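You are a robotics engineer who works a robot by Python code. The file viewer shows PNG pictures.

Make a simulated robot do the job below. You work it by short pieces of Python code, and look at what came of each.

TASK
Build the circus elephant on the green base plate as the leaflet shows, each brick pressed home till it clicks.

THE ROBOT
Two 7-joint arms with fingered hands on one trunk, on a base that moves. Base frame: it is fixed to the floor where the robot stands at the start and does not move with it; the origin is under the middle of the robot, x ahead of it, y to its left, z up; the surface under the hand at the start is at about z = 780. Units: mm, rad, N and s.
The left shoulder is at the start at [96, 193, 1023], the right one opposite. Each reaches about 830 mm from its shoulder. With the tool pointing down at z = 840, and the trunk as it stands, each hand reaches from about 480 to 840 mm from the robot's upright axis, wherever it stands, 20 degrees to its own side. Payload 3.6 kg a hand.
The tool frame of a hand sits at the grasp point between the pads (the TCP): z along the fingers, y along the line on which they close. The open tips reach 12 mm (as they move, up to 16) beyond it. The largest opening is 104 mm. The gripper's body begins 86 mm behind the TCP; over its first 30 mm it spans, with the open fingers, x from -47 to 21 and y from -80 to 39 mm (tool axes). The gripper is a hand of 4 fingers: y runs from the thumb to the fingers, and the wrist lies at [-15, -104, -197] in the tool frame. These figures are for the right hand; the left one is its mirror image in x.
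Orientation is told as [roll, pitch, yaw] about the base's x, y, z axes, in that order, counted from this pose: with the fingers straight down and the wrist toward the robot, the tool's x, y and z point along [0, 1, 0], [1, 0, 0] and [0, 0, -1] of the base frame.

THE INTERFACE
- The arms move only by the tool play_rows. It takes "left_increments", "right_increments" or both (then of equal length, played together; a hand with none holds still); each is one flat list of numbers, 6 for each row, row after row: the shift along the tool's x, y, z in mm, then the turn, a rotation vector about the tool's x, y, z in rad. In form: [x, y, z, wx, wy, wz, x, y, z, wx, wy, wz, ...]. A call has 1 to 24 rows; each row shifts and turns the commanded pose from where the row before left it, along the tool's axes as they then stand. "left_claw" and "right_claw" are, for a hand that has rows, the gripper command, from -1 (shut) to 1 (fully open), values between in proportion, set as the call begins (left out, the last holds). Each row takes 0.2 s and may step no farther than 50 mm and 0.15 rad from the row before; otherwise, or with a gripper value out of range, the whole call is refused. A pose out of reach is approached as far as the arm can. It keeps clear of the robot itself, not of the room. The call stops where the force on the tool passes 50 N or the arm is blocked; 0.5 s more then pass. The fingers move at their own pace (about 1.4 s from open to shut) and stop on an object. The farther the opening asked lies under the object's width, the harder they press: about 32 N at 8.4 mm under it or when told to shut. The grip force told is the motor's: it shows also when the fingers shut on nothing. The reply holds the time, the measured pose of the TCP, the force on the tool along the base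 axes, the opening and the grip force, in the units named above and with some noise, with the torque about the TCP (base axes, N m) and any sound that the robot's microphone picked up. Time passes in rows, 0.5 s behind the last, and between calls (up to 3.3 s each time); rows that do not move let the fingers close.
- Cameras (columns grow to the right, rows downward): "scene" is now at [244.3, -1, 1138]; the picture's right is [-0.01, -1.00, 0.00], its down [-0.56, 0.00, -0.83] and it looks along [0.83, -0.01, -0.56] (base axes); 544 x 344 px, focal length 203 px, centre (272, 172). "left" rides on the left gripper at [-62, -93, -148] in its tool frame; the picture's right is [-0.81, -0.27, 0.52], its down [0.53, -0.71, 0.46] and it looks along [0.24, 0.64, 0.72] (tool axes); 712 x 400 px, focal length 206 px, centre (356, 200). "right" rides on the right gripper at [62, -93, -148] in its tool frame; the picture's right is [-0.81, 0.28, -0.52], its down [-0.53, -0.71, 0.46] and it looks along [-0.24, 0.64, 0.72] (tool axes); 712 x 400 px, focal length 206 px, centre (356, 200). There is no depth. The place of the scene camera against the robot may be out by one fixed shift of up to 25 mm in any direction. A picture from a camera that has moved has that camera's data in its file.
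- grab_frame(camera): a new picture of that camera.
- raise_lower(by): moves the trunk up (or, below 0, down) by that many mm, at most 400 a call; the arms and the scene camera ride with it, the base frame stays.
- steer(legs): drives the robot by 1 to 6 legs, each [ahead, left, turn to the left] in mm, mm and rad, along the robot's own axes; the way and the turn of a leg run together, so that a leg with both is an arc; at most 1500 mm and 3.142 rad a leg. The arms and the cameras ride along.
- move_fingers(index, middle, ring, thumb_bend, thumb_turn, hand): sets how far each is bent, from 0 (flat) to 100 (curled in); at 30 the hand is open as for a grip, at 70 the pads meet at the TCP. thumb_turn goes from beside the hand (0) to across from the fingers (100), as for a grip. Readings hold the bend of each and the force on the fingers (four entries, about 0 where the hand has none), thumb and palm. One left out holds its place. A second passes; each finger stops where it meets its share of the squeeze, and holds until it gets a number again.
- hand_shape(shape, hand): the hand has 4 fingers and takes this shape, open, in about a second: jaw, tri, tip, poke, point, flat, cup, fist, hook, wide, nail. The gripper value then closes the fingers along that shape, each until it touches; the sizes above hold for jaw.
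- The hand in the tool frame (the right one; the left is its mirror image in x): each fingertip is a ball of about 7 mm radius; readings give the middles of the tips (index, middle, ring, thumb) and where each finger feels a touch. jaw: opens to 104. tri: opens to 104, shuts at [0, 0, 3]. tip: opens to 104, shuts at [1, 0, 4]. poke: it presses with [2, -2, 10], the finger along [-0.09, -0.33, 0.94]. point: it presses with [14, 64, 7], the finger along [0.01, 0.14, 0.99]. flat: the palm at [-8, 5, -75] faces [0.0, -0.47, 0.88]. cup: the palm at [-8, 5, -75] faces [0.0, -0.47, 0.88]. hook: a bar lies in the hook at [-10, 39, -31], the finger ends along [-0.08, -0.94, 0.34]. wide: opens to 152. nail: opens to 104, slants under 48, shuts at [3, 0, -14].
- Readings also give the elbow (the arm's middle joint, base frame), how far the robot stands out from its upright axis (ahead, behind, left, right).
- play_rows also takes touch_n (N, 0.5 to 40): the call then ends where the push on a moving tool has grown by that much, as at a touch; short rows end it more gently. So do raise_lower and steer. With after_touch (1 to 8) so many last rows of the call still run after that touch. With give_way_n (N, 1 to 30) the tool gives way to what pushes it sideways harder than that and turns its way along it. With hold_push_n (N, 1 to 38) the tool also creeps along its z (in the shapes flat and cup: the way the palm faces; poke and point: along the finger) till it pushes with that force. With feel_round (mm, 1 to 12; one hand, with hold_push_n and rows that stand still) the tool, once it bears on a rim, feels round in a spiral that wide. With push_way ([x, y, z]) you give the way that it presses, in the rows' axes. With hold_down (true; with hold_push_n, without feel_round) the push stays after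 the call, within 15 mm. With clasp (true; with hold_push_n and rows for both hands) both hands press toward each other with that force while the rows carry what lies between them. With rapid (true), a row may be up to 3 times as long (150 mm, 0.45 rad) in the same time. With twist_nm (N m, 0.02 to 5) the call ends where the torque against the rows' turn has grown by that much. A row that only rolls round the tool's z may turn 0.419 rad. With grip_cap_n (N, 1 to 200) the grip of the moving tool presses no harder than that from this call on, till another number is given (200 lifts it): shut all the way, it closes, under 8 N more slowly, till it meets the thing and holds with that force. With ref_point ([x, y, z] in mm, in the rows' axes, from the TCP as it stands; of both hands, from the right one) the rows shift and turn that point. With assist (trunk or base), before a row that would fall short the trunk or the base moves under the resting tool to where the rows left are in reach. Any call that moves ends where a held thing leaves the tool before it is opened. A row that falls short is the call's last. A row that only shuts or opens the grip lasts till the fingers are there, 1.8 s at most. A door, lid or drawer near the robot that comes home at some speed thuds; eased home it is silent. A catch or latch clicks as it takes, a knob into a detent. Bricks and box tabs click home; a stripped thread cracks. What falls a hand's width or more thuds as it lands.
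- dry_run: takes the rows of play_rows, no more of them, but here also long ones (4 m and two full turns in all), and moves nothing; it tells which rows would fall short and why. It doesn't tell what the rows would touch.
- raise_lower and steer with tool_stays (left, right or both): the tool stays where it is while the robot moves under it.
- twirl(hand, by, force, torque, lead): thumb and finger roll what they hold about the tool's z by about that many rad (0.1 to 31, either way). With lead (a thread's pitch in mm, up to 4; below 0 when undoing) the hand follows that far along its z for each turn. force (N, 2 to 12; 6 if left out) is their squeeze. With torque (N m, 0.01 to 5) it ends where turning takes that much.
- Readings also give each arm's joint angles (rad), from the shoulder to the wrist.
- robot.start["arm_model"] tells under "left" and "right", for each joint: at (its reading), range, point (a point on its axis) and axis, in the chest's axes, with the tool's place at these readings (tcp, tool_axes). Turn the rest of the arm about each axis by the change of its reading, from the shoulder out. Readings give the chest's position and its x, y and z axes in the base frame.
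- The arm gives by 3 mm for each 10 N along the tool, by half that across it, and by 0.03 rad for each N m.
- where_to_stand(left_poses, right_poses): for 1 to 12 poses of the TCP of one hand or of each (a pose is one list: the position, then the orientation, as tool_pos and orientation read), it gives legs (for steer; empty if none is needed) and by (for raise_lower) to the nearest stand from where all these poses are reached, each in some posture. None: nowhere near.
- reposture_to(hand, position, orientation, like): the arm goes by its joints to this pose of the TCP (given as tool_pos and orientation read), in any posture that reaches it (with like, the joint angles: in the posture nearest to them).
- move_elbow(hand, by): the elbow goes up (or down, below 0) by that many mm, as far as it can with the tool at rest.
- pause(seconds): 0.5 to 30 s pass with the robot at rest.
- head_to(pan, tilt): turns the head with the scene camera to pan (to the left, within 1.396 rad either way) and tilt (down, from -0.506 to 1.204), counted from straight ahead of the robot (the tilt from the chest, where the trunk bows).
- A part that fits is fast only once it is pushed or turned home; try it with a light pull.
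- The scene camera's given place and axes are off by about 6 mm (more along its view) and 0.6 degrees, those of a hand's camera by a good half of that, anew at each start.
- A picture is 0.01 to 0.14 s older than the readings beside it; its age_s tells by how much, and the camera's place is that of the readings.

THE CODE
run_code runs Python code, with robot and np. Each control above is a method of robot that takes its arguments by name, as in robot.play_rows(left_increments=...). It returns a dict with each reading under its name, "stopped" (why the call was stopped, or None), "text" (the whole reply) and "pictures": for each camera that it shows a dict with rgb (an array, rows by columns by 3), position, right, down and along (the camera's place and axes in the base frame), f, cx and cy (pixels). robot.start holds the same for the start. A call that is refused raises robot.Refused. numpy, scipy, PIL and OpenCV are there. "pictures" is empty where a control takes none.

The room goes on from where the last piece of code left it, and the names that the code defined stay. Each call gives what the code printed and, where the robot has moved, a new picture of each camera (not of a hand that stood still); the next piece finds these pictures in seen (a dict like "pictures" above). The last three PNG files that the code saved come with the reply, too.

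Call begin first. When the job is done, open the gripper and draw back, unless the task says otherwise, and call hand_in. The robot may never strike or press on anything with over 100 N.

Request:
begin()

```text
The code runs in /workdir/runs/start0.
clock: 0.0
left_tool_pos: [550.0, 187.1, 999.0]
left_orientation: [-0.001, 0.0, 0.0]
left_wrist_force: [-0.4, 1.0, -0.2]
left_moment: [-0.02, 0.0, 0.01]
left_width: 103.7
left_finger_force: 0.0
left_shape: jaw
left_bend: [30.0, 30.0, 30.0, 30.0, 97.0]
left_finger forces: [0.1, 0.0, 0.0, 0.0, 0.0, 0.0]
left_fingertips: [[-6.3, 57.2, 2.8], [11.3, 58.9, 4.2], [27.7, 59.5, -0.2], [-0.6, -59.0, 1.2]]
left_joint angles: [1.972, 0.681, -0.623, 1.927, 1.007, -2.011, 0.792]
left_elbow: [347.4, 377.7, 986.3]
right_tool_pos: [511.6, -192.8, 975.6]
right_orientation: [0.0, 0.001, 0.0]
right_wrist_force: [0.7, 0.3, -0.5]
right_moment: [-0.02, -0.02, -0.02]
right_width: 103.8
right_finger_force: 0.1
right_shape: jaw
right_bend: [30.0, 30.0, 30.0, 30.0, 97.0]
right_finger forces: [0.1, 0.1, 0.2, 0.0, 0.0, 0.1]
right_fingertips: [[6.1, 57.6, 3.5], [-11.7, 58.4, 3.8], [-28.3, 59.1, -0.1], [0.0, -58.7, 2.5]]
right_joint angles: [1.979, 0.848, -0.723, 2.115, -1.993, 1.925, -2.192]
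right_elbow: [318.4, -412.7, 989.4]
trunk travel left (down, up): [-250.0, 286.0]
robot x, y, heading: [-1.3, 1.4, 0.001]
stands out: [627.0, 292.0, 453.0, 491.0]
chest position: [79.9, -0.4, 1034.0]
chest axes: [[0.8012, 0.0, -0.5984], [0.0, 1.0, 0.0], [0.5984, 0.0, 0.8012]]
head pan, tilt: [-0.009, 0.593]
at 0 s; pictures: scene, right, left
```

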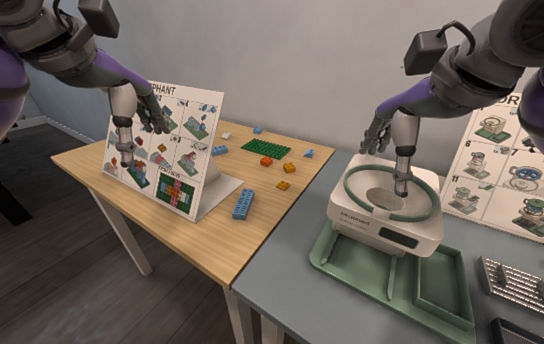

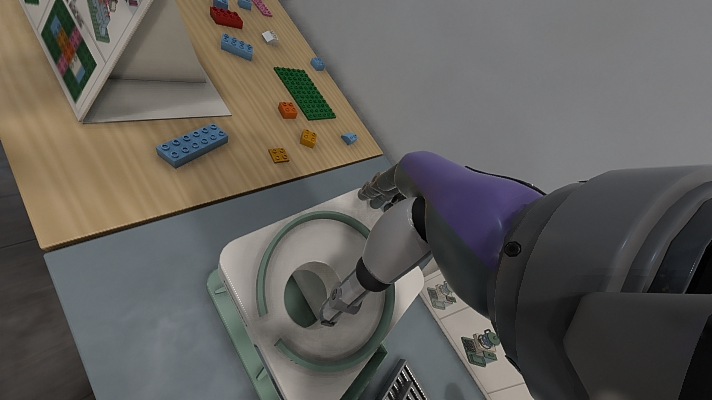

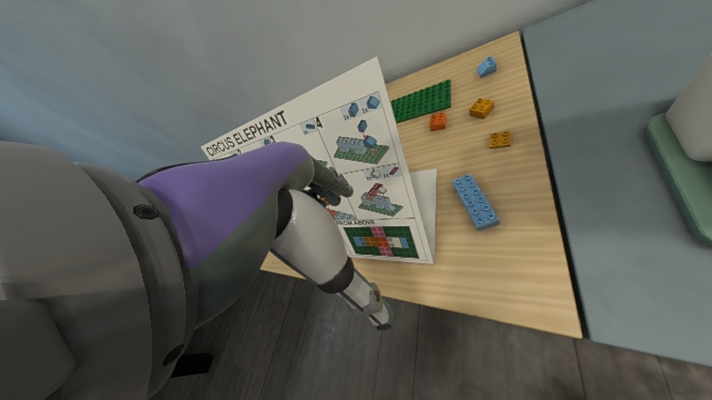

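```python
import numpy as np, cv2, os
from PIL import Image
print(robot.start.keys())
for k,p in robot.start['pictures'].items():
    print(k,{a:(b if a!='rgb' else b.shape) for a,b in p.items()})
print(robot.start['arm_model'])
def save(rgb,name,s=1,crop=None):
    im=Image.fromarray(rgb)
    if crop: im=im.crop(crop)
    if s!=1: im=im.resize((int(im.width*s),int(im.height*s)),Image.LANCZOS)
    im.save(name)
save(robot.start['pictures']['scene']['rgb'],'a.png',4,(60,60,360,260))
print(os.listdir('.'))
```

```text
dict_keys(['stopped', 'text', 'clock', 'left_tool_pos', 'left_orientation', 'left_wrist_force', 'left_moment', 'left_width', 'left_finger_force', 'left_shape', 'left_bend', 'left_finger forces', 'left_fingertips', 'left_joint angles', 'left_elbow', 'right_tool_pos', 'right_orientation', 'right_wrist_force', 'right_moment', 'right_width', 'right_finger_force', 'right_shape', 'right_bend', 'right_finger forces', 'right_fingertips', 'right_joint angles', 'right_elbow', 'trunk travel left (down, up)', 'robot x, y, heading', 'stands out', 'chest position', 'chest axes', 'head pan, tilt', 'pictures', 'arm_model'])
scene {'position': array([ 2.443e+02, -1.000e+00,  1.138e+03]), 'right': array([-0.0085, -1.    ,  0.    ]), 'down': array([-0.5595,  0.0047, -0.8288]), 'along': array([ 0.8288, -0.007 , -0.5595]), 'f': 203.4, 'cx': 272.0, 'cy': 172.0, 'age_s': 0.038, 'rgb': (344, 544, 3)}
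right {'position': array([ 416.7, -129. , 1124. ]), 'right': array([ 0.2743, -0.8102,  0.518 ]), 'down': array([-0.7135, -0.5326, -0.4552]), 'along': array([ 0.6448, -0.2447, -0.7242]), 'f': 206.5, 'cx': 356.0, 'cy': 200.0, 'age_s': 0.046, 'rgb': (400, 712, 3)}
left {'position': array([ 458.3,  125.1, 1144.6]), 'right': array([-0.2751, -0.8111, -0.5163]), 'down': array([-0.7129,  0.5323, -0.4564]), 'along': array([ 0.645 ,  0.2424, -0.7247]), 'f': 206.5, 'cx': 356.0, 'cy': 200.0, 'age_s': 0.026, 'rgb': (400, 712, 3)}
{'left': {'at': [1.97222, 0.68033, -0.62326, 1.92737, 1.00653, -2.0101, 0.79308], 'range': [[-1.15192, 2.96706], [-0.40143, 2.56563], [-2.56563, 2.56563], [0.03491, 2.51327], [-2.86234, 2.86234], [-2.00713, 2.00713], [-3.00197, 3.00197]], 'point': [[20.0, 124.6, 0.0], [20.0, 192.6, 0.0], [87.0, 251.5, 28.4], [243.9, 375.6, 120.8], [242.4, 328.8, 205.3], [197.3, 202.5, 348.0], [250.1, 202.5, 332.6]], 'axis': [[0.0, -1.0, 0.0], [-0.3908, 0.0, 0.9205], [-0.7156, -0.629, -0.3038], [0.6982, -0.6313, -0.3376], [0.2305, 0.6447, -0.7288], [-0.1993, -0.7018, -0.6839], [-0.9601, -0.0001, 0.2798]], 'slides': [False, False, False, False, False, False, False], 'tcp': [399.0, 187.5, 252.5], 'tool_axes': [[-0.0001, 1.0, -0.0002], [0.8012, 0.0002, 0.5983], [0.5983, -0.0001, -0.8012]]}, 'right': {'at': [1.97973, 0.84858, -0.72239, 2.11499, -1.99369, 1.92475, -2.19266], 'range': [[-1.15192, 2.96706], [-0.40143, 2.56563], [-2.56563, 2.56563], [0.03491, 2.51327], [-2.86234, 2.86234], [-2.00713, 2.00713], [-3.00197, 3.00197]], 'point': [[20.0, -124.6, 0.0], [20.0, -192.6, 0.0], [76.8, -262.8, 24.6], [213.8, -414.0, 107.8], [214.7, -355.8, 185.1], [179.5, -206.5, 306.8], [232.3, -206.5, 291.4]], 'axis': [[0.0, -1.0, 0.0], [0.3977, 0.0, -0.9175], [0.6065, -0.7504, 0.2629], [-0.7795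, -0.4959, 0.3827], [-0.1799, 0.7624, 0.6216], [-0.2273, 0.5826, -0.7803], [0.9601, -0.0001, -0.2797]], 'slides': [False, False, False, False, False, False, False], 'tcp': [381.2, -191.5, 211.3], 'tool_axes': [[0.0001, 1.0, 0.0001], [0.8012, -0.0001, 0.5984], [0.5984, 0.0, -0.8012]]}}
['now.json', '.link', '.new', 'a.png', '.mark', '.shown', 'printed.txt', 'pics']
at 0 s; pictures: a.png
```

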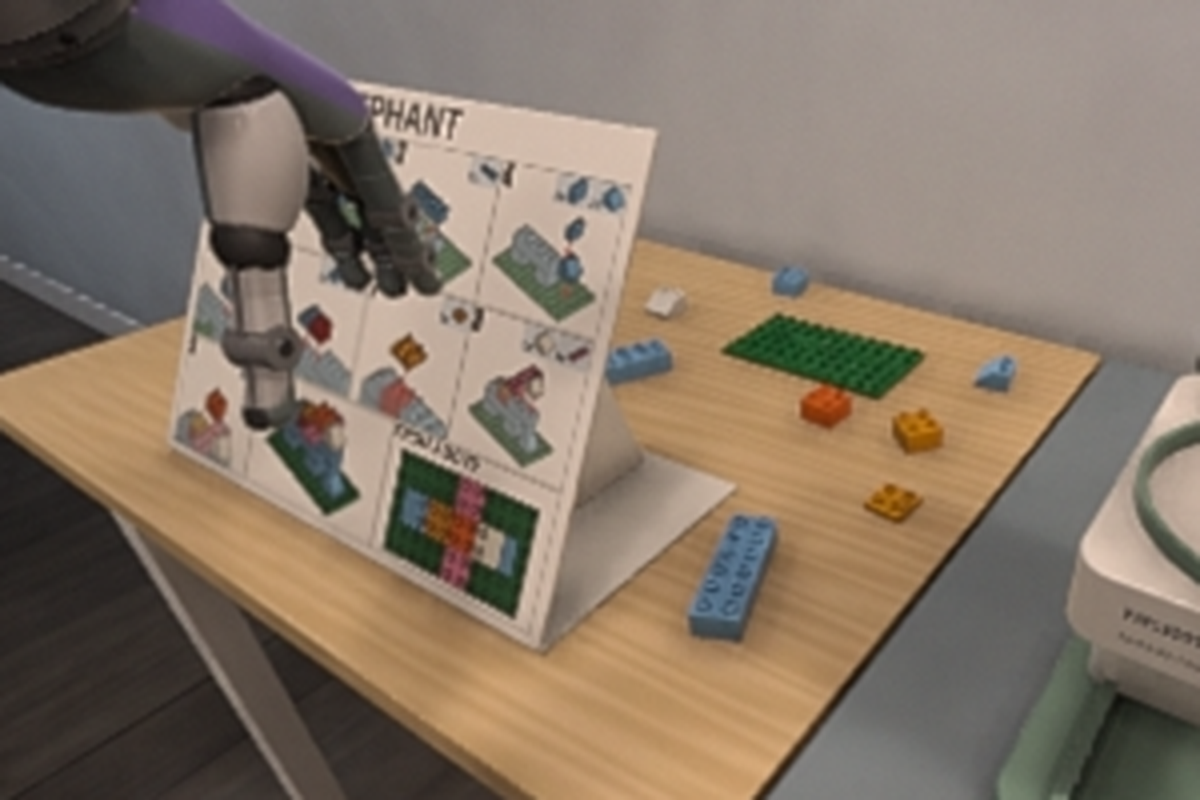

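```python
from scipy.spatial.transform import Rotation as Rot
def ray(p,u,v):
    d=p['along']+p['right']*(u-p['cx'])/p['f']+p['down']*(v-p['cy'])/p['f']
    return d/np.linalg.norm(d)
def onz(p,u,v,z=780):
    d=ray(p,u,v); o=np.array(p['position'],float)
    return o+d*(z-o[2])/d[2]
def proj(p,X):
    X=np.atleast_2d(X)-np.array(p['position'],float)
    z=X@p['along']
    return np.stack([p['cx']+p['f']*(X@p['right'])/z,p['cy']+p['f']*(X@p['down'])/z],-1)
def tri(obs):
    A=np.zeros((3,3));b=np.zeros(3)
    for p,u,v in obs:
        d=ray(p,u,v);M=np.eye(3)-np.outer(d,d);A+=M;b+=M@np.array(p['position'],float)
    X=np.linalg.solve(A,b)
    return X,[np.round(proj(p,X)[0]-[u,v],1) for p,u,v in obs]
np.set_printoptions(precision=2,suppress=True,linewidth=160)
P0=robot.start['pictures'];S,R_,L_=P0['scene'],P0['right'],P0['left']
for n,(u,v) in dict(tFL=(51,157),tFR=(231,287),tBR=(335,149),leafR=(195,222),leafL=(103,171),leafback=(244,182),pl1=(241,148),pl2=(255,138),pl3=(291,148),pl4=(280,159),b26=(243,205),o=(266,162),y=(289,168),yp=(283,185),sl=(309,154),b=(257,130),w=(226,135),b24=(219,151)).items():
    print(n,onz(S,u,v))
print(tri([(S,195,222),(R_,80,122),(L_,434,264)]))
print(tri([(S,224,92),(L_,378,57)]))
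print(tri([(S,335,149),(R_,383,154),(L_,520,31)]))
print(tri([(S,231,287),(R_,43,250),(L_,584,338)]))
print(tri([(S,283,185),(R_,278,155),(L_,500,139)]))
for uv in [(274,67),(304,69),(336,117),(308,120)]: print(onz(R_,*uv))
save(R_['rgb'],'a.png',4,(130,0,400,180))
save(L_['rgb'],'b.png',4,(280,40,540,280))
```

```text
tFL [875.92 774.21 780.  ]
tFR [423.35  67.68 780.  ]
tBR [ 927.92 -244.85  780.  ]
leafR [570.05 173.83 780.  ]
leafL [784.83 530.01 780.  ]
leafback [722.91  77.07 780.  ]
pl1 [939.13 111.32 780.  ]
pl2 [1029.29   63.46  780.  ]
pl3 [937.51 -79.29 780.  ]
pl4 [855.11 -33.96 780.  ]
b26 [625.65  69.33 780.  ]
o [835.43  14.37 780.  ]
y [797.31 -60.76 780.  ]
yp [707.58 -36.53 780.  ]
sl [ 889.94 -140.42  780.  ]
b [1115.38   59.63  780.  ]
w [1061.05  190.2   780.  ]
b24 [915.67 190.18 780.  ]
(array([568.4 , 164.3 , 779.84]), [array([3.9, 0.6]), array([-4.8, -2.9]), array([-2.4,  1.2])])
(array([ 668.15,   87.35, 1050.17]), [array([ 1.2, -3.4]), array([1. , 8.7])])
(array([ 928.26, -260.01,  785.41]), [array([ 4.2, -1.3]), array([-2.8, -2. ]), array([-2.1,  3.8])])
(array([427.41,  60.69, 773.16]), [array([ 4.8, -0.4]), array([-7. , -0.9]), array([-4.8,  1. ])])
(array([706.46, -48.95, 784.12]), [array([ 4.4, -0.9]), array([-2.6, -2.3]), array([-2.9,  3.8])])
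[954.5   97.95 780.  ]
[1041.85   51.67  780.  ]
[ 943.11 -101.17  780.  ]
[858.09 -51.8  780.  ]
at 0 s; pictures: a.png, b.png
```

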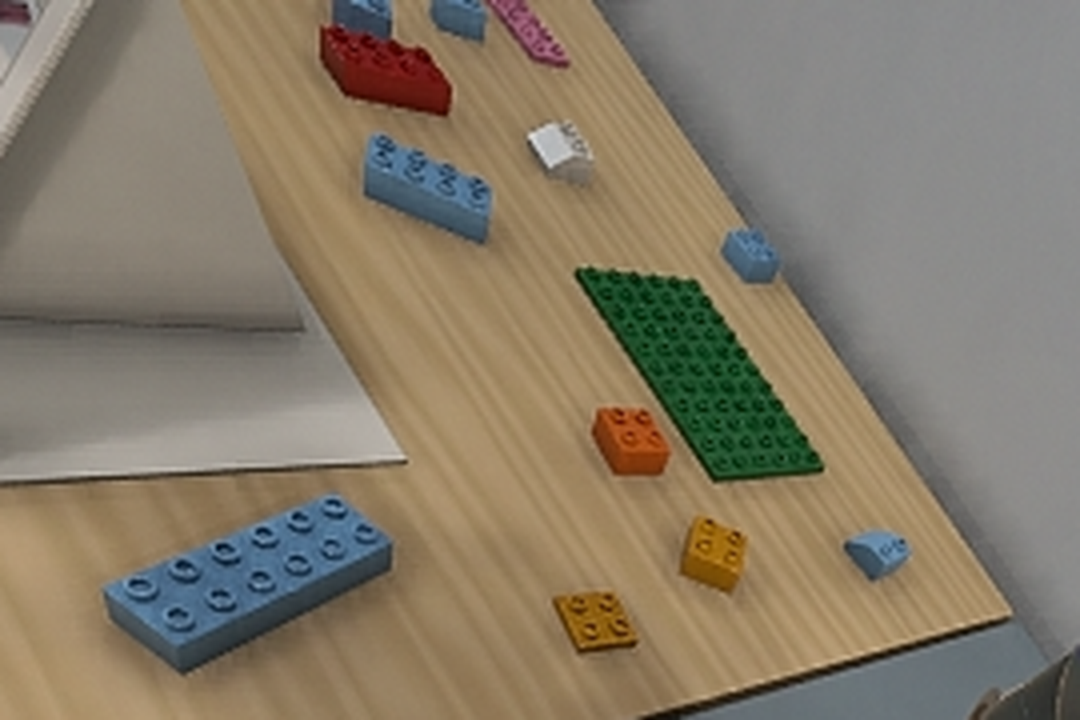

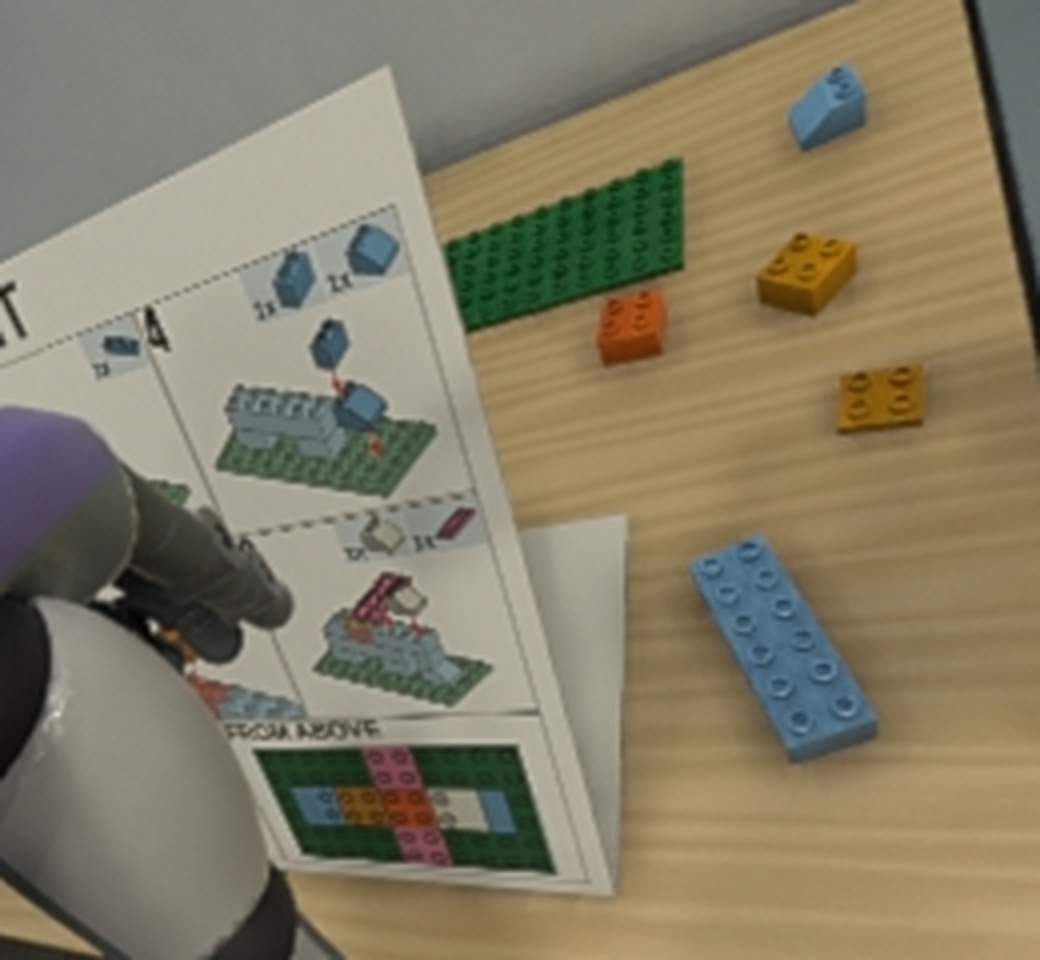

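```python
R0=np.array([[0,1,0],[1,0,0],[0,0,-1.]])
def o2R(o): return Rot.from_euler('xyz',o).as_matrix()@R0
def R2o(R): return Rot.from_matrix(R@R0.T).as_euler('xyz')
ST={'r':robot.start}
def upd(r):
    ST['r']={**ST['r'],**r}; return r
def pose(h):
    r=ST['r']; return np.array(r[h+'_tool_pos'],float),o2R(r[h+'_orientation'])
def mkrows(p0,Ra,p1,Rb,step=30,astep=0.12,n=None):
    rv=Rot.from_matrix(Ra.T@Rb).as_rotvec(); d=np.array(p1,float)-p0
    if n is None: n=int(max(1,np.ceil(np.linalg.norm(d)/step),np.ceil(np.linalg.norm(rv)/astep)))
    rows=[];R=Ra.copy()
    for i in range(n):
        rows.append(list(R.T@d/n)+list(rv/n)); R=R@Rot.from_rotvec(rv/n).as_matrix()
    return rows
def flat(rows): return [float(x) for r in rows for x in r]
def brief(h,r=None):
    r=r or ST['r']
    print(h,'t',r.get('clock'),'pos',r[h+'_tool_pos'],'ori',r[h+'_orientation'],'F',r[h+'_wrist_force'],'w',r[h+'_width'],'gf',r[h+'_finger_force'],'elb',r[h+'_elbow'],'stop',r.get('stopped'))
def play(h,rows,claw=None,**kw):
    a={h+'_increments':flat(rows)}
    if claw is not None: a[h+'_claw']=claw
    return upd(robot.play_rows(**a,**kw))
def goto(h,p1,Rb=None,step=30,astep=0.12,claw=None,quiet=False,**kw):
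    p0,Ra=pose(h)
    if Rb is None: Rb=Ra
    rows=mkrows(p0,Ra,p1,Rb,step,astep)
    for i in range(0,len(rows),24):
        r=play(h,rows[i:i+24],claw,**kw)
        if r['stopped']: break
    if not quiet: brief(h,r)
    return r
def dry(h,p1,Rb=None):
    p0,Ra=pose(h)
    if Rb is None: Rb=Ra
    rows=mkrows(p0,Ra,p1,Rb,n=12)
    return robot.dry_run(**{h+'_increments':flat(rows)})['text']
TO=np.array([425,64,0.]); TA=np.radians(-32)
TU=np.array([np.cos(TA),np.sin(TA),0]);TV=np.array([-np.sin(TA),np.cos(TA),0])
def T(u,v,z): return TO+u*TU+v*TV+np.array([0,0,z])
def Ti(X): X=np.array(X)-TO; return np.array([X@TU,X@TV,X[2]])
print(Ti(pose('left')[0]))
print(dry('left',T(-20,330,930),o2R([0,0,-0.4])))
r=goto('left',T(-20,200,990),o2R([0,0,-0.2]),claw=-0.8)
r=goto('left',T(-20,330,930),o2R([0,0,-0.4]))
print(r['text'])
```

```text
[ 40.77 170.63 999.  ]
every row is in reach
left fingertips at the last pose, as now bent (base frame): [[635.0, 327.0, 927.0], [642.0, 342.0, 926.0], [650.0, 357.0, 930.0], [529.0, 378.0, 928.0]]
left t 1.1 pos [514.0, 244.7, 989.1] ori [0.006, -0.003, -0.196] F [-0.1, 0.2, 1.0] w 41.6 gf 0.0 elb [271.6, 448.9, 999.4] stop None
left t 2.9 pos [586.5, 356.1, 931.1] ori [-0.004, 0.004, -0.402] F [0.4, 0.0, -0.6] w 9.7 gf 0.0 elb [252.3, 461.4, 978.7] stop None
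clock: 2.9
left_tool_pos: [586.5, 356.1, 931.1]
left_orientation: [-0.004, 0.004, -0.402]
left_wrist_force: [0.4, 0.0, -0.6]
left_moment: [-0.02, -0.02, -0.03]
left_width: 9.7
left_finger_force: 0.0
left_shape: jaw
left_bend: [66.0, 66.0, 66.0, 66.0, 100.0]
left_finger forces: [0.0, 0.0, 0.0, 0.0, 0.0, 0.0]
left_fingertips: [[-6.1, 11.7, 3.7], [10.7, 11.8, 3.3], [26.3, 12.9, 0.6], [-0.8, -12.8, 3.0]]
left_joint angles: [1.785, 1.082, -0.606, 1.562, 1.388, -1.499, -0.073]
left_elbow: [252.3, 461.4, 978.7]
right_tool_pos: [511.5, -193.0, 975.6]
right_orientation: [0.0, 0.001, 0.0]
right_wrist_force: [0.5, -0.2, 0.1]
right_moment: [0.01, 0.0, -0.04]
right_width: 103.8
right_finger_force: 0.0
right_shape: jaw
right_bend: [30.0, 30.0, 30.0, 30.0, 97.0]
right_finger forces: [0.0, 0.0, 0.0, 0.0, 0.0, 0.0]
right_fingertips: [[6.1, 57.6, 3.5], [-11.7, 58.4, 3.8], [-28.3, 59.1, -0.1], [0.0, -58.7, 2.5]]
right_joint angles: [1.977, 0.85, -0.723, 2.115, -1.995, 1.923, -2.192]
right_elbow: [316.7, -414.4, 991.0]
left joints allow a turn about the tool's z of: [1.222, -2.793]
trunk travel left (down, up): [-250.0, 286.0]
robot x, y, heading: [-1.3, 1.4, 0.001]
stands out: [643.0, 292.0, 530.0, 491.0]
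chest position: [79.5, -1.2, 1035.0]
chest axes: [[0.8016, 0.0, -0.5979], [0.0, 1.0, 0.0001], [0.5979, -0.0001, 0.8016]]
head pan, tilt: [-0.009, 0.593]
at 3 s; pictures: scene, left
```

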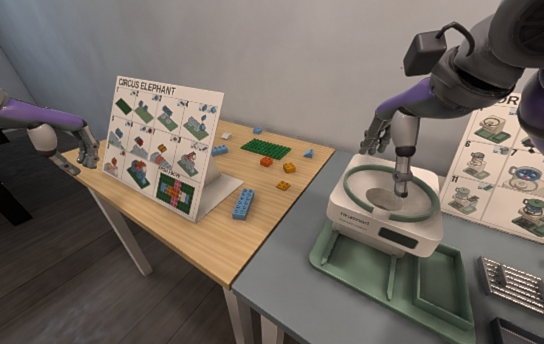

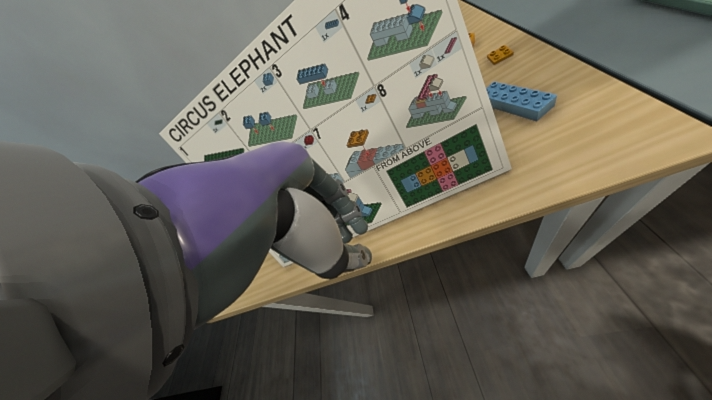

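```python
S1,L1=seen['scene'],seen['left']
print(tri([(S1,117,75),(L1,159,133)]))
print(tri([(S1,195,222),(L1,511,170),(L_,434,264),(R_,80,122)]))
print(tri([(S1,102,171),(L1,285,266)]))
for uv in [(511,170),(285,266)]: print(onz(L1,*uv))
print(onz(L_,434,264))
save(L1['rgb'],'a.png',3,(140,0,560,280))
save(S1['rgb'],'b.png',6,(90,65,240,230))
```

```text
(array([ 874.63,  430.1 , 1047.45]), [array([-0.6, -1. ]), array([2.5, 1. ])])
(array([566.23, 162.33, 783.75]), [array([4.2, 0.2]), array([-1.2,  0.6]), array([-1.3,  1.3]), array([-6.3, -3.3])])
(array([764.8 , 508.82, 798.22]), [array([ 0.9, -1.2]), array([0.9, 2. ])])
[566.65 158.71 780.  ]
[789.6  520.05 780.  ]
[568.3 159.8 780. ]
at 3 s; pictures: a.png, b.png
```

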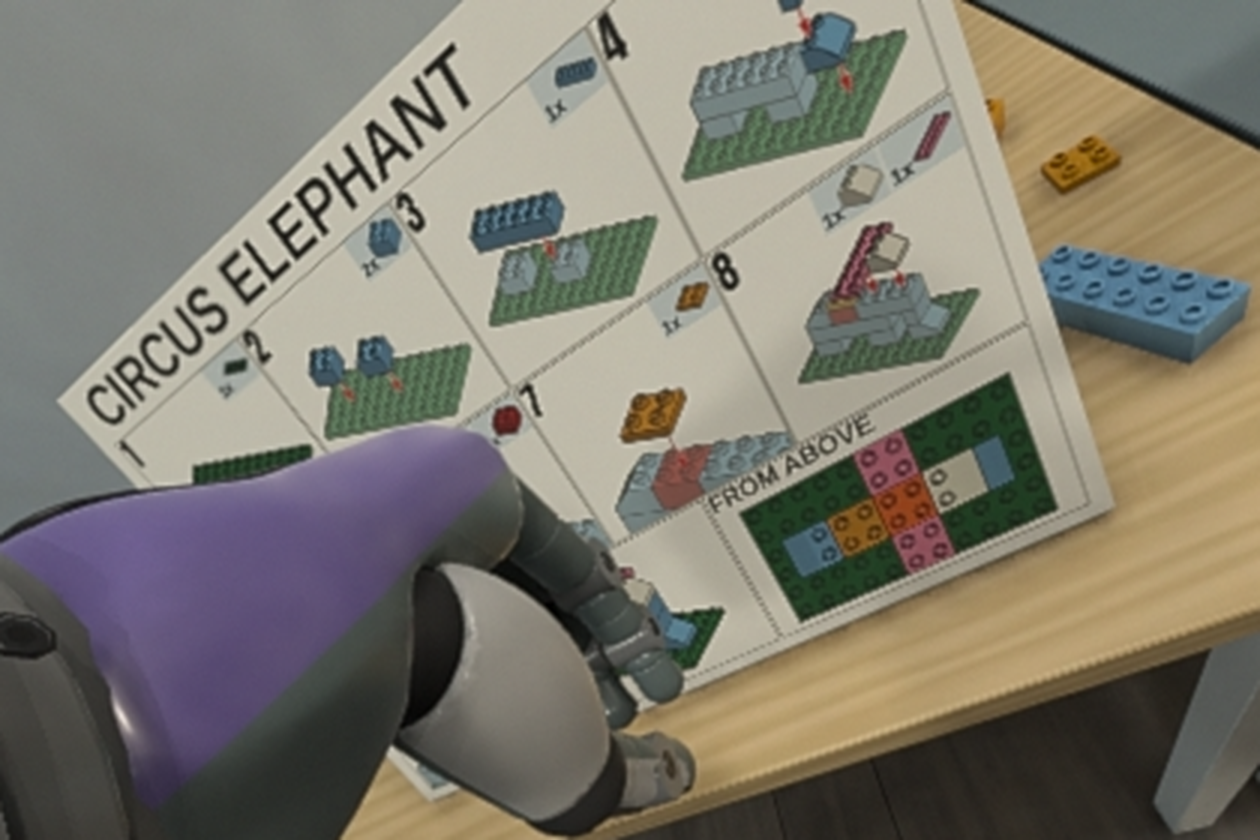

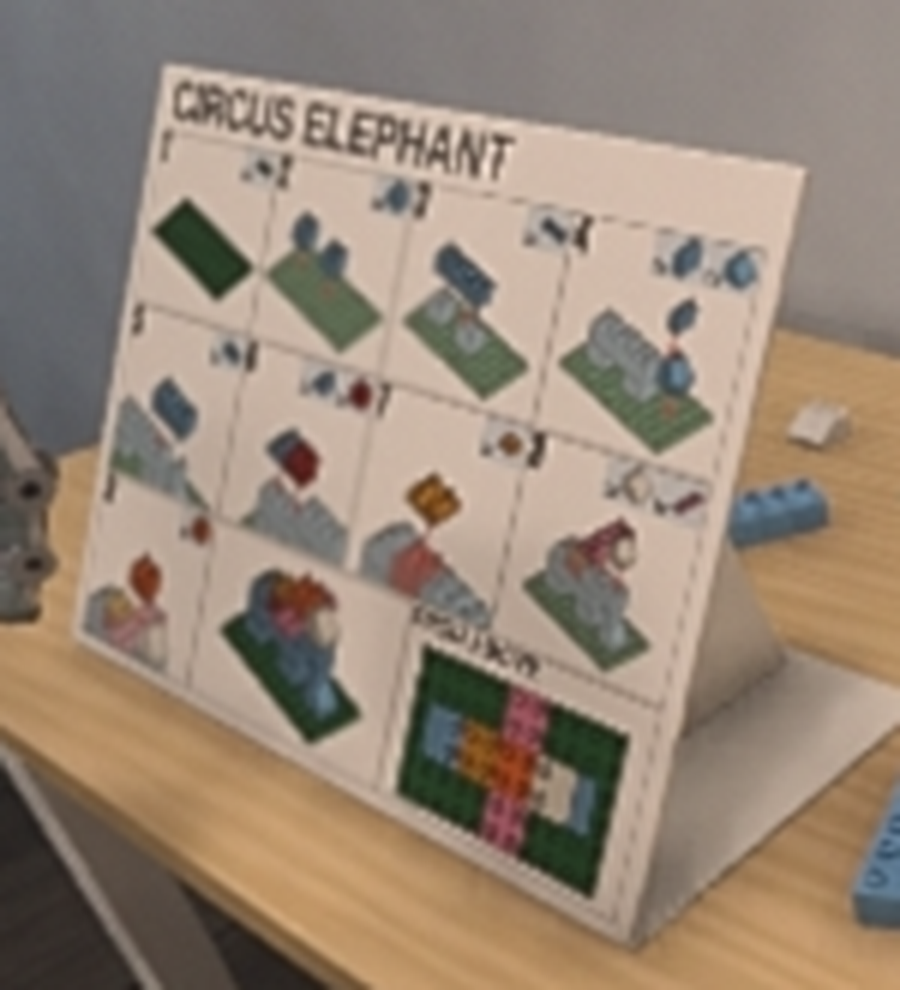

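```python
LBR=np.array([567,159,780.]);LBL=np.array([789.6,520,780.])
lx=(LBR-LBL)/np.linalg.norm(LBR-LBL)
d=ray(L1,159,133);o=np.array(L1['position']);TL=o+d*((LBL-o)@lx)/(d@lx)
print(TL,np.linalg.norm(TL-LBL),Ti(TL),Ti(LBL),Ti(LBR),np.degrees(np.arctan2(lx[0],-lx[1])))
ly=(LBL-TL)/np.linalg.norm(LBL-TL);ln=np.cross(ly,lx);print(ln)
def rect(p,x0=0,x1=424,y0=0,y1=300,s=3):
    xs=np.arange(x0,x1,1/s);ys=np.arange(y0,y1,1/s)
    X=TL+xs[None,:,None]*lx+ys[:,None,None]*ly
    uv=proj(p,X.reshape(-1,3)).reshape(len(ys),len(xs),2).astype(np.float32)
    return cv2.remap(p['rgb'],uv[...,0],uv[...,1],cv2.INTER_CUBIC)
save(rect(L1),'a.png')
# camera in tool frame
def camtool(p,h):
    pos,R=pose(h); return dict(position=R.T@(p['position']-pos),right=R.T@p['right'],down=R.T@p['down'],along=R.T@p['along'],f=p['f'],cx=p['cx'],cy=p['cy'])
CT={'left':camtool(L1,'left'),'right':camtool(R_,'right')}
print(CT)
def camat(h,pos,R):
    c=CT[h];return dict(position=pos+R@c['position'],right=R@c['right'],down=R@c['down'],along=R@c['along'],f=c['f'],cx=c['cx'],cy=c['cy'])
```

```text
[ 917.76  440.98 1047.27] 306.76005713647737 [ 218.12  580.82 1047.27] [ 67.56 579.92 780.  ] [ 70.08 155.81 780.  ] -31.65883460626352
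[-0.74  0.46  0.49]
{'left': {'position': array([ -63.9 ,  -94.06, -144.57]), 'right': array([-0.81, -0.27,  0.52]), 'down': array([ 0.53, -0.71,  0.46]), 'along': array([0.24, 0.64, 0.72]), 'f': 206.5, 'cx': 356.0, 'cy': 200.0}, 'right': {'position': array([  64.  ,  -94.95, -148.31]), 'right': array([-0.81,  0.27, -0.52]), 'down': array([-0.53, -0.71,  0.46]), 'along': array([-0.24,  0.65,  0.72]), 'f': 206.5, 'cx': 356.0, 'cy': 200.0}}
at 3 s; pictures: a.png
```

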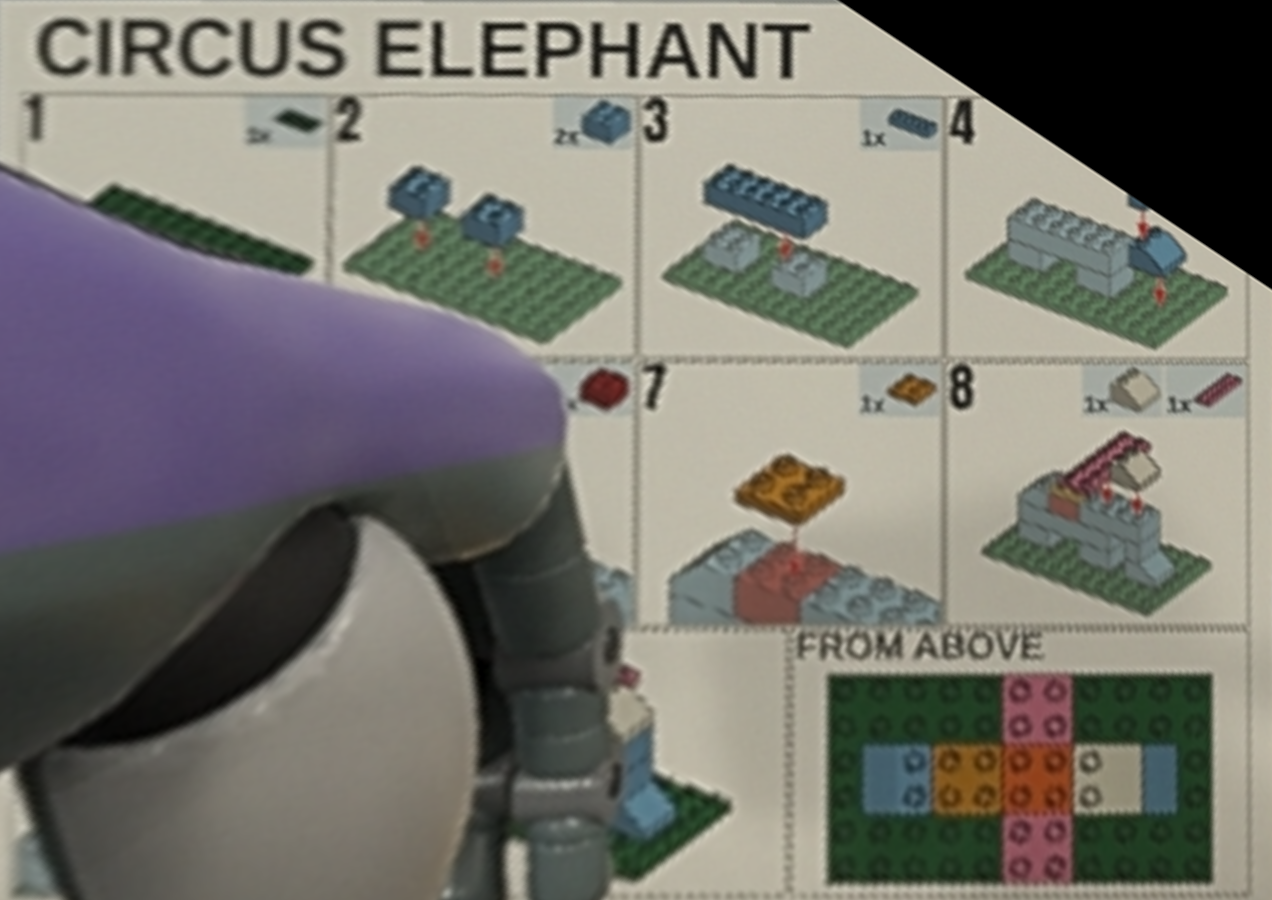

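```python
HP=np.array([[x,y,z] for x in(-24,47) for (y,z) in((25,11),(-25,11),(50,-40),(45,-90),(-80,-90),(-150,-200),(-60,-230))]+[[-64,-94,-145]],float)
def freepx(uv):
    u,v=uv[:,0],uv[:,1]
    ok=(u>10)&(u<702)&(v>8)&(v<392)
    hand=(v>135)&(u<np.interp(v,[135,200,270,400],[320,375,385,260]))
    return ok&~hand
def score(pos,R,cell,clear=35):
    W=pos+HP@R.T
    if ((W-TL)@ln).min()<clear or W[:,2].min()<820: return -1
    c=camat('left',pos,R)
    x0,x1,y0,y1=cell
    X=np.array([TL+x*lx+y*ly for x in(x0,(x0+x1)/2,x1) for y in(y0,(y0+y1)/2,y1)])
    if ((X-c['position'])@c['along']).min()<20: return -1
    uv=proj(c,X)
    if not freepx(uv).all(): return -1
    a=proj(c,X+lx)-uv;b=proj(c,X+ly)-uv
    return np.mean([np.linalg.svd(np.array([a[i],b[i]]))[1][1] for i in range(9)])
rng=np.random.default_rng(0)
def bestview(cell,N=6000):
    cen=TL+(cell[0]+cell[1])/2*lx+(cell[2]+cell[3])/2*ly
    best=(-1,None,None)
    for i in range(N):
        if i<N//2 or best[1] is None:
            o=np.array([rng.uniform(-.3,.3),rng.uniform(-.5,.3),rng.uniform(-0.8,0.1)]);pos=cen+rng.uniform(40,120)*ln+rng.uniform(-150,50)*lx+rng.uniform(0,150)*ly
        else:
            o=np.clip(best[2]+rng.normal(0,.04,3),[-.3,-.5,-.8],[.3,.3,.1]);pos=best[1]+rng.normal(0,6,3)
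        s=score(pos,o2R(o),cell)
        if s>best[0]:best=(s,pos,o)
    return best
cells={'12':(20,212,35,120),'34':(215,410,35,120),'56':(5,212,120,210),'78':(212,415,120,210),'9F':(5,255,208,298)}
BV={k:bestview(c) for k,c in cells.items()}
for k,b in BV.items(): print(k,b,Ti(b[1]),dry('left',b[1],o2R(b[2]))[:200])
```

```text
12 (np.float64(1.3278676405168213), array([806.11, 476.39, 984.69]), array([ 0.01, -0.29,  0.06])) [104.67 551.68 984.69] left hand would fall short: row 11, 12 (row 11: the arm is stretched; short by 19.0 mm and 0.035 rad; no clear posture reaches the last pose from here; it does with the base 100.0 mm ahead and 0.0 to 
34 (np.float64(1.3379327651654307), array([698.85, 305.43, 987.12]), array([ 0.04, -0.3 ,  0.1 ])) [104.3  349.86 987.12] every row is in reach
left fingertips at the last pose, as now bent (base frame): [[709.0, 299.0, 985.0], [708.0, 315.0, 986.0], [706.0, 331.0, 990.0], [685.0, 302.0, 979.0]]
56 (np.float64(1.2661343091369044), array([766.39, 513.44, 889.26]), array([-0.16, -0.32,  0.07])) [ 51.35 562.06 889.26] left hand would fall short: row 12 (row 12: the arm is stretched; short by 19.0 mm and 0.035 rad; no clear posture reaches the last pose from here; it does with the base 100.0 mm ahead and 0.0 to the 
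78 (np.float64(1.282240058478755), array([655.15, 306.44, 927.4 ]), array([ 0.2, -0.4,  0.1])) [ 66.71 327.56 927.4 ] every row is in reach
left fingertips at the last pose, as now bent (base frame): [[666.0, 300.0, 926.0], [663.0, 317.0, 929.0], [660.0, 331.0, 936.0], [642.0, 303.0, 918.0]]
9F (np.float64(1.0746911603434175), array([726.23, 538.27, 845.89]), array([-0.1 , -0.22, -0.12])) [  4.13 561.83 845.89] left hand would fall short: row 11, 12 (row 11: the arm is stretched; short by 15.0 mm and 0.017 rad; no clear posture reaches the last pose from here; it does with the base 100.0 mm ahead and 0.0 to
at 3 s; pictures: scene
```

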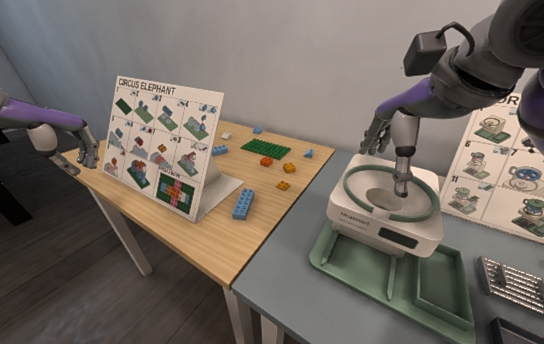

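```python
def grab(cam,n=1):
    ps=[]
    for i in range(n):
        r=robot.grab_frame(camera=cam); ps.append(r['pictures'][cam])
    p=dict(ps[-1])
    if n>1:
        p['rgb']=np.round(np.mean([q['rgb'].astype(float) for q in ps],0)).astype(np.uint8)
        for k in('position','right','down','along'): p[k]=np.mean([q[k] for q in ps],0)
    return p
LV={}
for k in('78','34'):
    b=BV[k]; r=goto('left',b[1],o2R(b[2]),step=20)
    LV[k]=grab('left',3)
save(rect(LV['78'],200,424,115,300,6),'a.png')
save(rect(LV['34'],200,424,25,130,6),'b.png')
```

```text
left t 4.5 pos [652.0, 304.2, 925.2] ori [0.198, -0.407, 0.102] F [0.3, 0.2, -0.7] w 9.7 gf 0.1 elb [283.0, 431.6, 944.4] stop None
left t 5.7 pos [701.3, 303.5, 988.5] ori [0.035, -0.301, 0.093] F [0.2, -0.9, 0.7] w 9.7 gf 0.0 elb [326.1, 399.2, 979.0] stop None
at 6 s; pictures: scene, left, a.png, b.png
```

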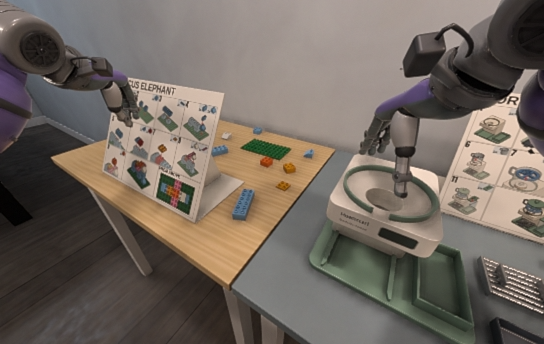

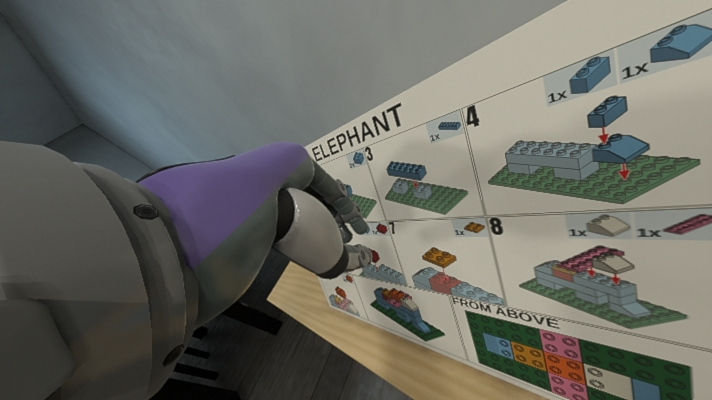

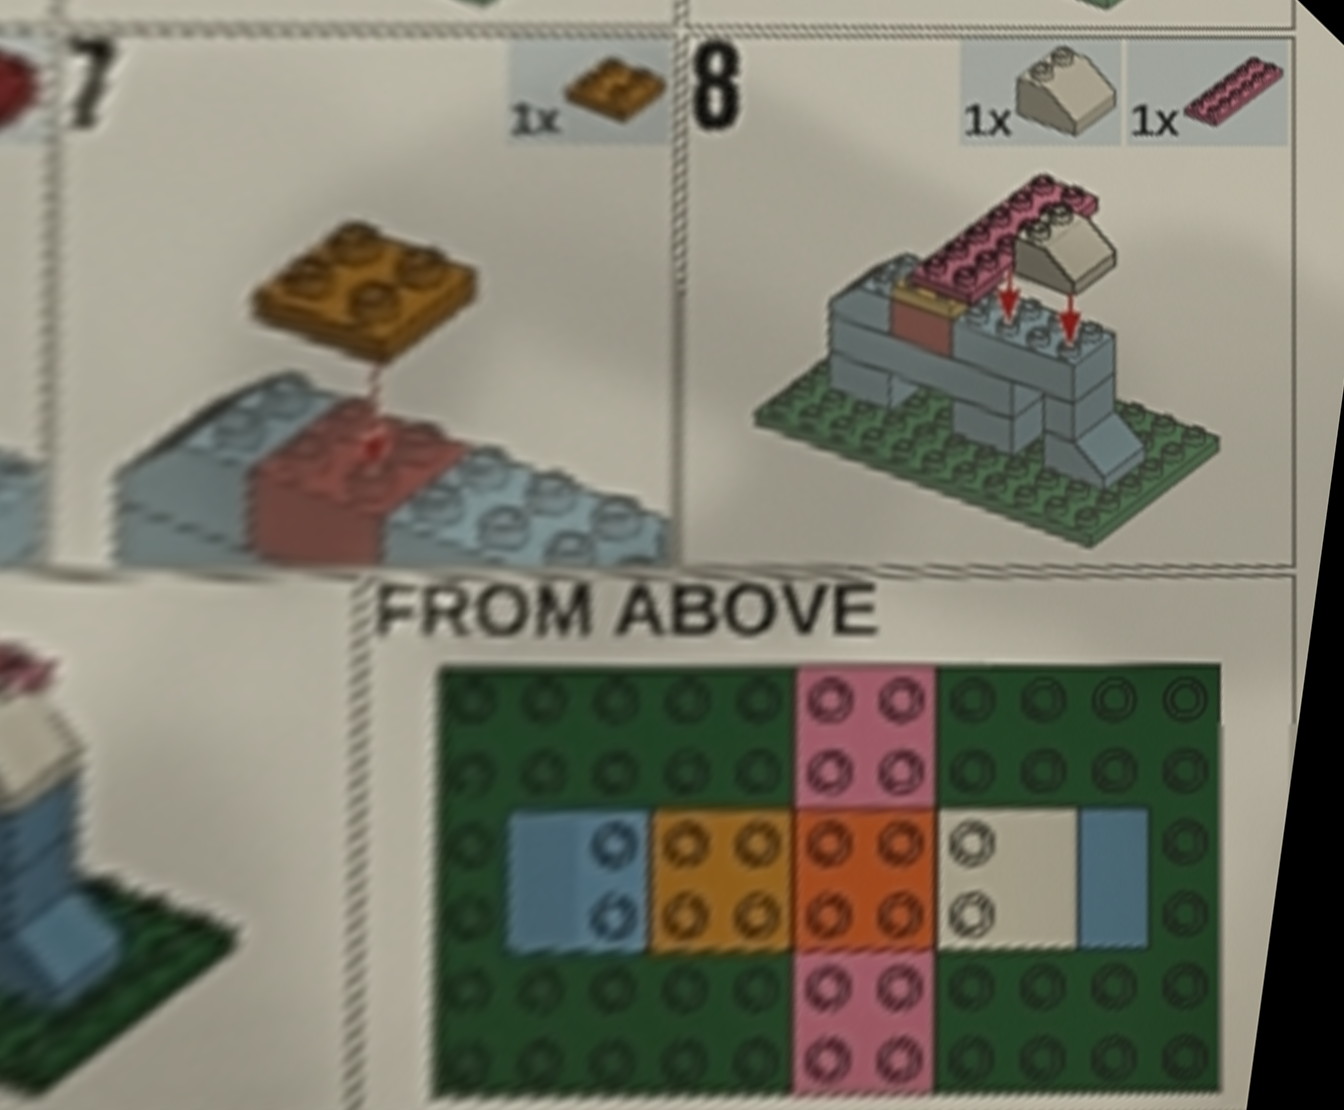

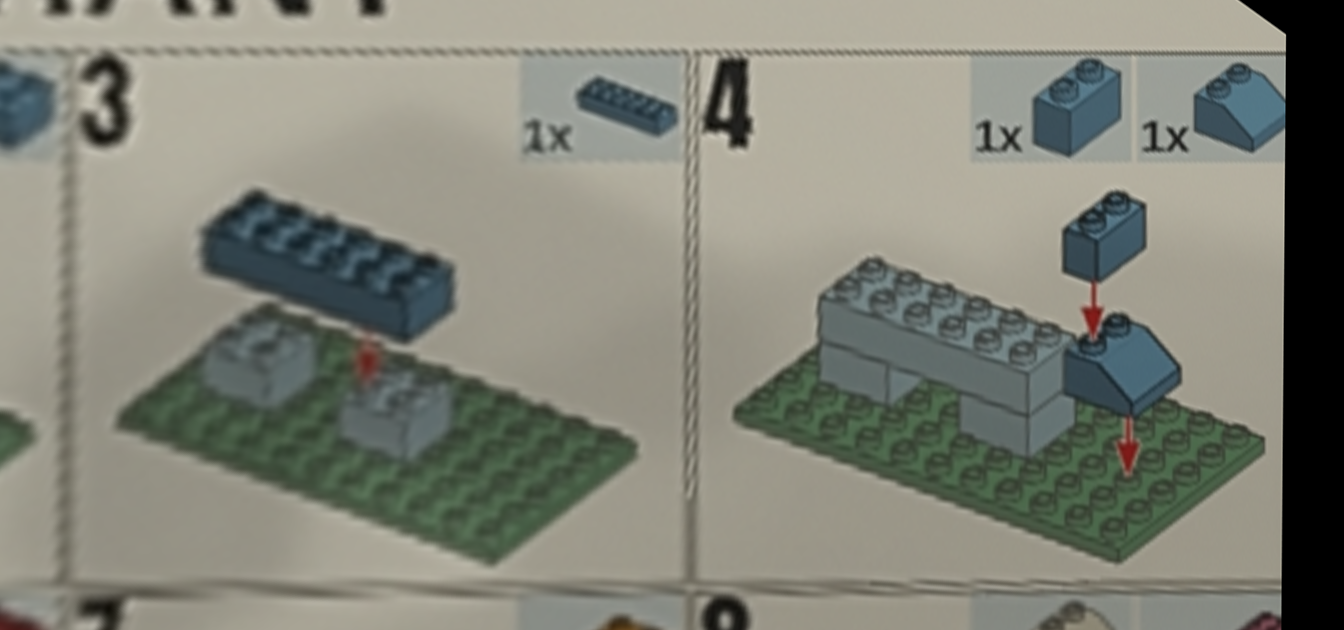

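```python
r=goto('left',T(0,350,990),o2R([0,-0.25,0.05]))
r=goto('right',[500,-220,1060],claw=-0.8)
r=upd(robot.steer(legs=[[85,150,0]]));print(r['text'])
for k in('12','56','9F'):
    b=BV[k];print(k,dry('left',b[1],o2R(b[2]))[:200])
```

```text
left t 7.0 pos [608.9, 362.1, 989.0] ori [0.001, -0.253, 0.052] F [-0.1, 0.0, -0.9] w 9.7 gf 0.1 elb [248.7, 462.8, 978.7] stop None
right t 8.0 pos [502.2, -218.3, 1060.1] ori [0.0, 0.003, 0.0] F [0.1, 0.5, 0.8] w 47.9 gf 0.1 elb [292.1, -431.8, 1077.5] stop None
clock: 10.3
left_tool_pos: [695.2, 506.6, 990.1]
left_orientation: [0.001, -0.251, 0.052]
left_wrist_force: [-0.5, 0.0, 0.2]
left_moment: [0.0, 0.02, 0.01]
left_width: 9.7
left_finger_force: 0.0
left_shape: jaw
left_bend: [66.0, 66.0, 66.0, 66.0, 100.0]
left_finger forces: [0.0, 0.0, 0.0, 0.0, 0.0, 0.1]
left_fingertips: [[-6.1, 11.7, 3.7], [10.7, 11.8, 3.3], [26.3, 12.9, 0.6], [-0.8, -12.8, 3.0]]
left_joint angles: [1.794, 1.112, -0.569, 1.777, 1.033, -1.429, 0.475]
left_elbow: [331.9, 610.3, 983.4]
right_tool_pos: [584.6, -73.4, 1061.4]
right_orientation: [0.0, 0.001, -0.001]
right_wrist_force: [-0.1, 0.1, 0.8]
right_moment: [-0.02, -0.01, 0.01]
right_width: 9.1
right_finger_force: 0.1
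right_shape: jaw
right_bend: [66.0, 67.0, 66.0, 67.0, 100.0]
right_finger forces: [0.1, 0.0, 0.1, 0.0, 0.0, 0.0]
right_fingertips: [[5.9, 12.1, 4.0], [-11.4, 12.2, 4.5], [-27.6, 12.7, 0.5], [-0.2, -12.9, 2.7]]
right_joint angles: [2.384, 0.942, -0.944, 1.96, -1.744, 1.883, -2.238]
right_elbow: [377.1, -286.5, 1072.9]
trunk travel left (down, up): [-250.0, 286.0]
robot x, y, heading: [85.4, 143.5, -0.003]
stands out: [653.0, 292.0, 540.0, 508.0]
chest position: [164.7, 145.1, 1034.7]
chest axes: [[0.8015, -0.002, -0.598], [0.0025, 1.0, 0.0], [0.598, -0.0015, 0.8015]]
head pan, tilt: [-0.009, 0.593]
12 every row is in reach
left fingertips at the last pose, as now bent (base frame): [[818.0, 471.0, 983.0], [817.0, 488.0, 984.0], [816.0, 504.0, 988.0], [794.0, 476.0, 977.0]]
56 every row is in reach
left fingertips at the last pose, as now bent (base frame): [[779.0, 508.0, 889.0], [778.0, 524.0, 887.0], [778.0, 541.0, 888.0], [755.0, 512.0, 881.0]]
9F every row is in reach
left fingertips at the last pose, as now bent (base frame): [[737.0, 530.0, 844.0], [740.0, 547.0, 843.0], [742.0, 563.0, 845.0], [714.0, 539.0, 839.0]]
at 10 s; pictures: scene, right, left
```

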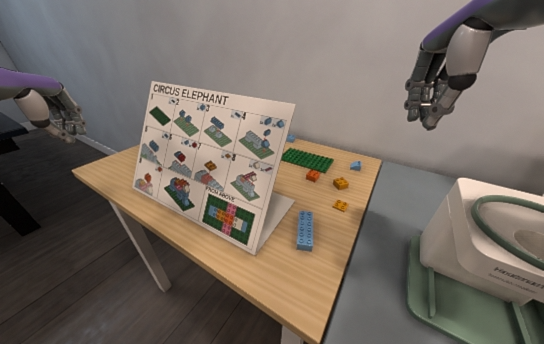

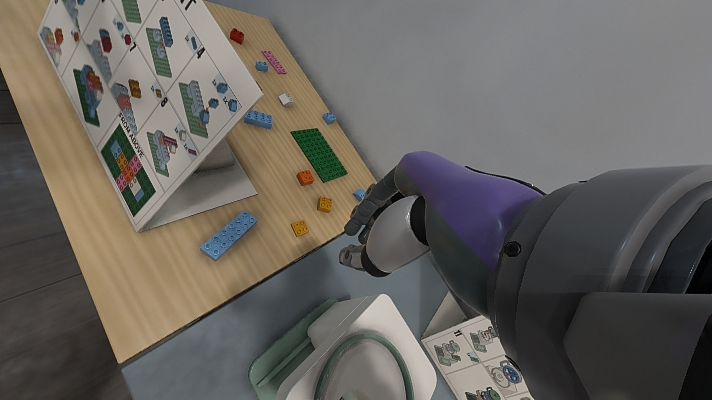

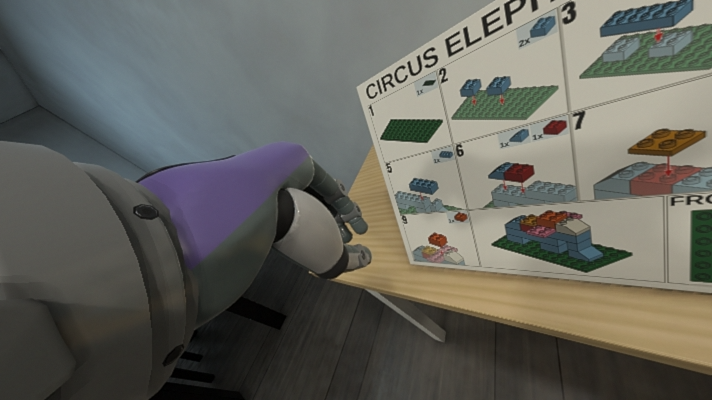

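```python
LV['mid']=seen['left']
r=goto('left',BV['12'][1]+TV*20-TU*5,o2R(BV['12'][2]),step=20);LV['12']=grab('left',3)
r=goto('left',BV['56'][1]+TV*50,o2R(BV['56'][2]),step=20);LV['56']=grab('left',3)
save(rect(LV['12'],0,230,25,130,6),'a.png')
save(rect(LV['56'],0,260,115,300,5.5),'b.png')
save(rect(LV['mid'],0,280,115,305,5),'c.png')
```

```text
left t 12.0 pos [812.9, 495.1, 983.9] ori [0.019, -0.287, 0.051] F [0.3, 0.3, -0.3] w 9.7 gf 0.1 elb [412.3, 541.8, 990.1] stop None
left t 13.6 pos [790.5, 555.6, 890.0] ori [-0.16, -0.329, 0.081] F [-0.1, 0.5, -0.6] w 9.7 gf 0.0 elb [356.0, 589.2, 937.5] stop None
at 14 s; pictures: scene, left, a.png, b.png, c.png
```

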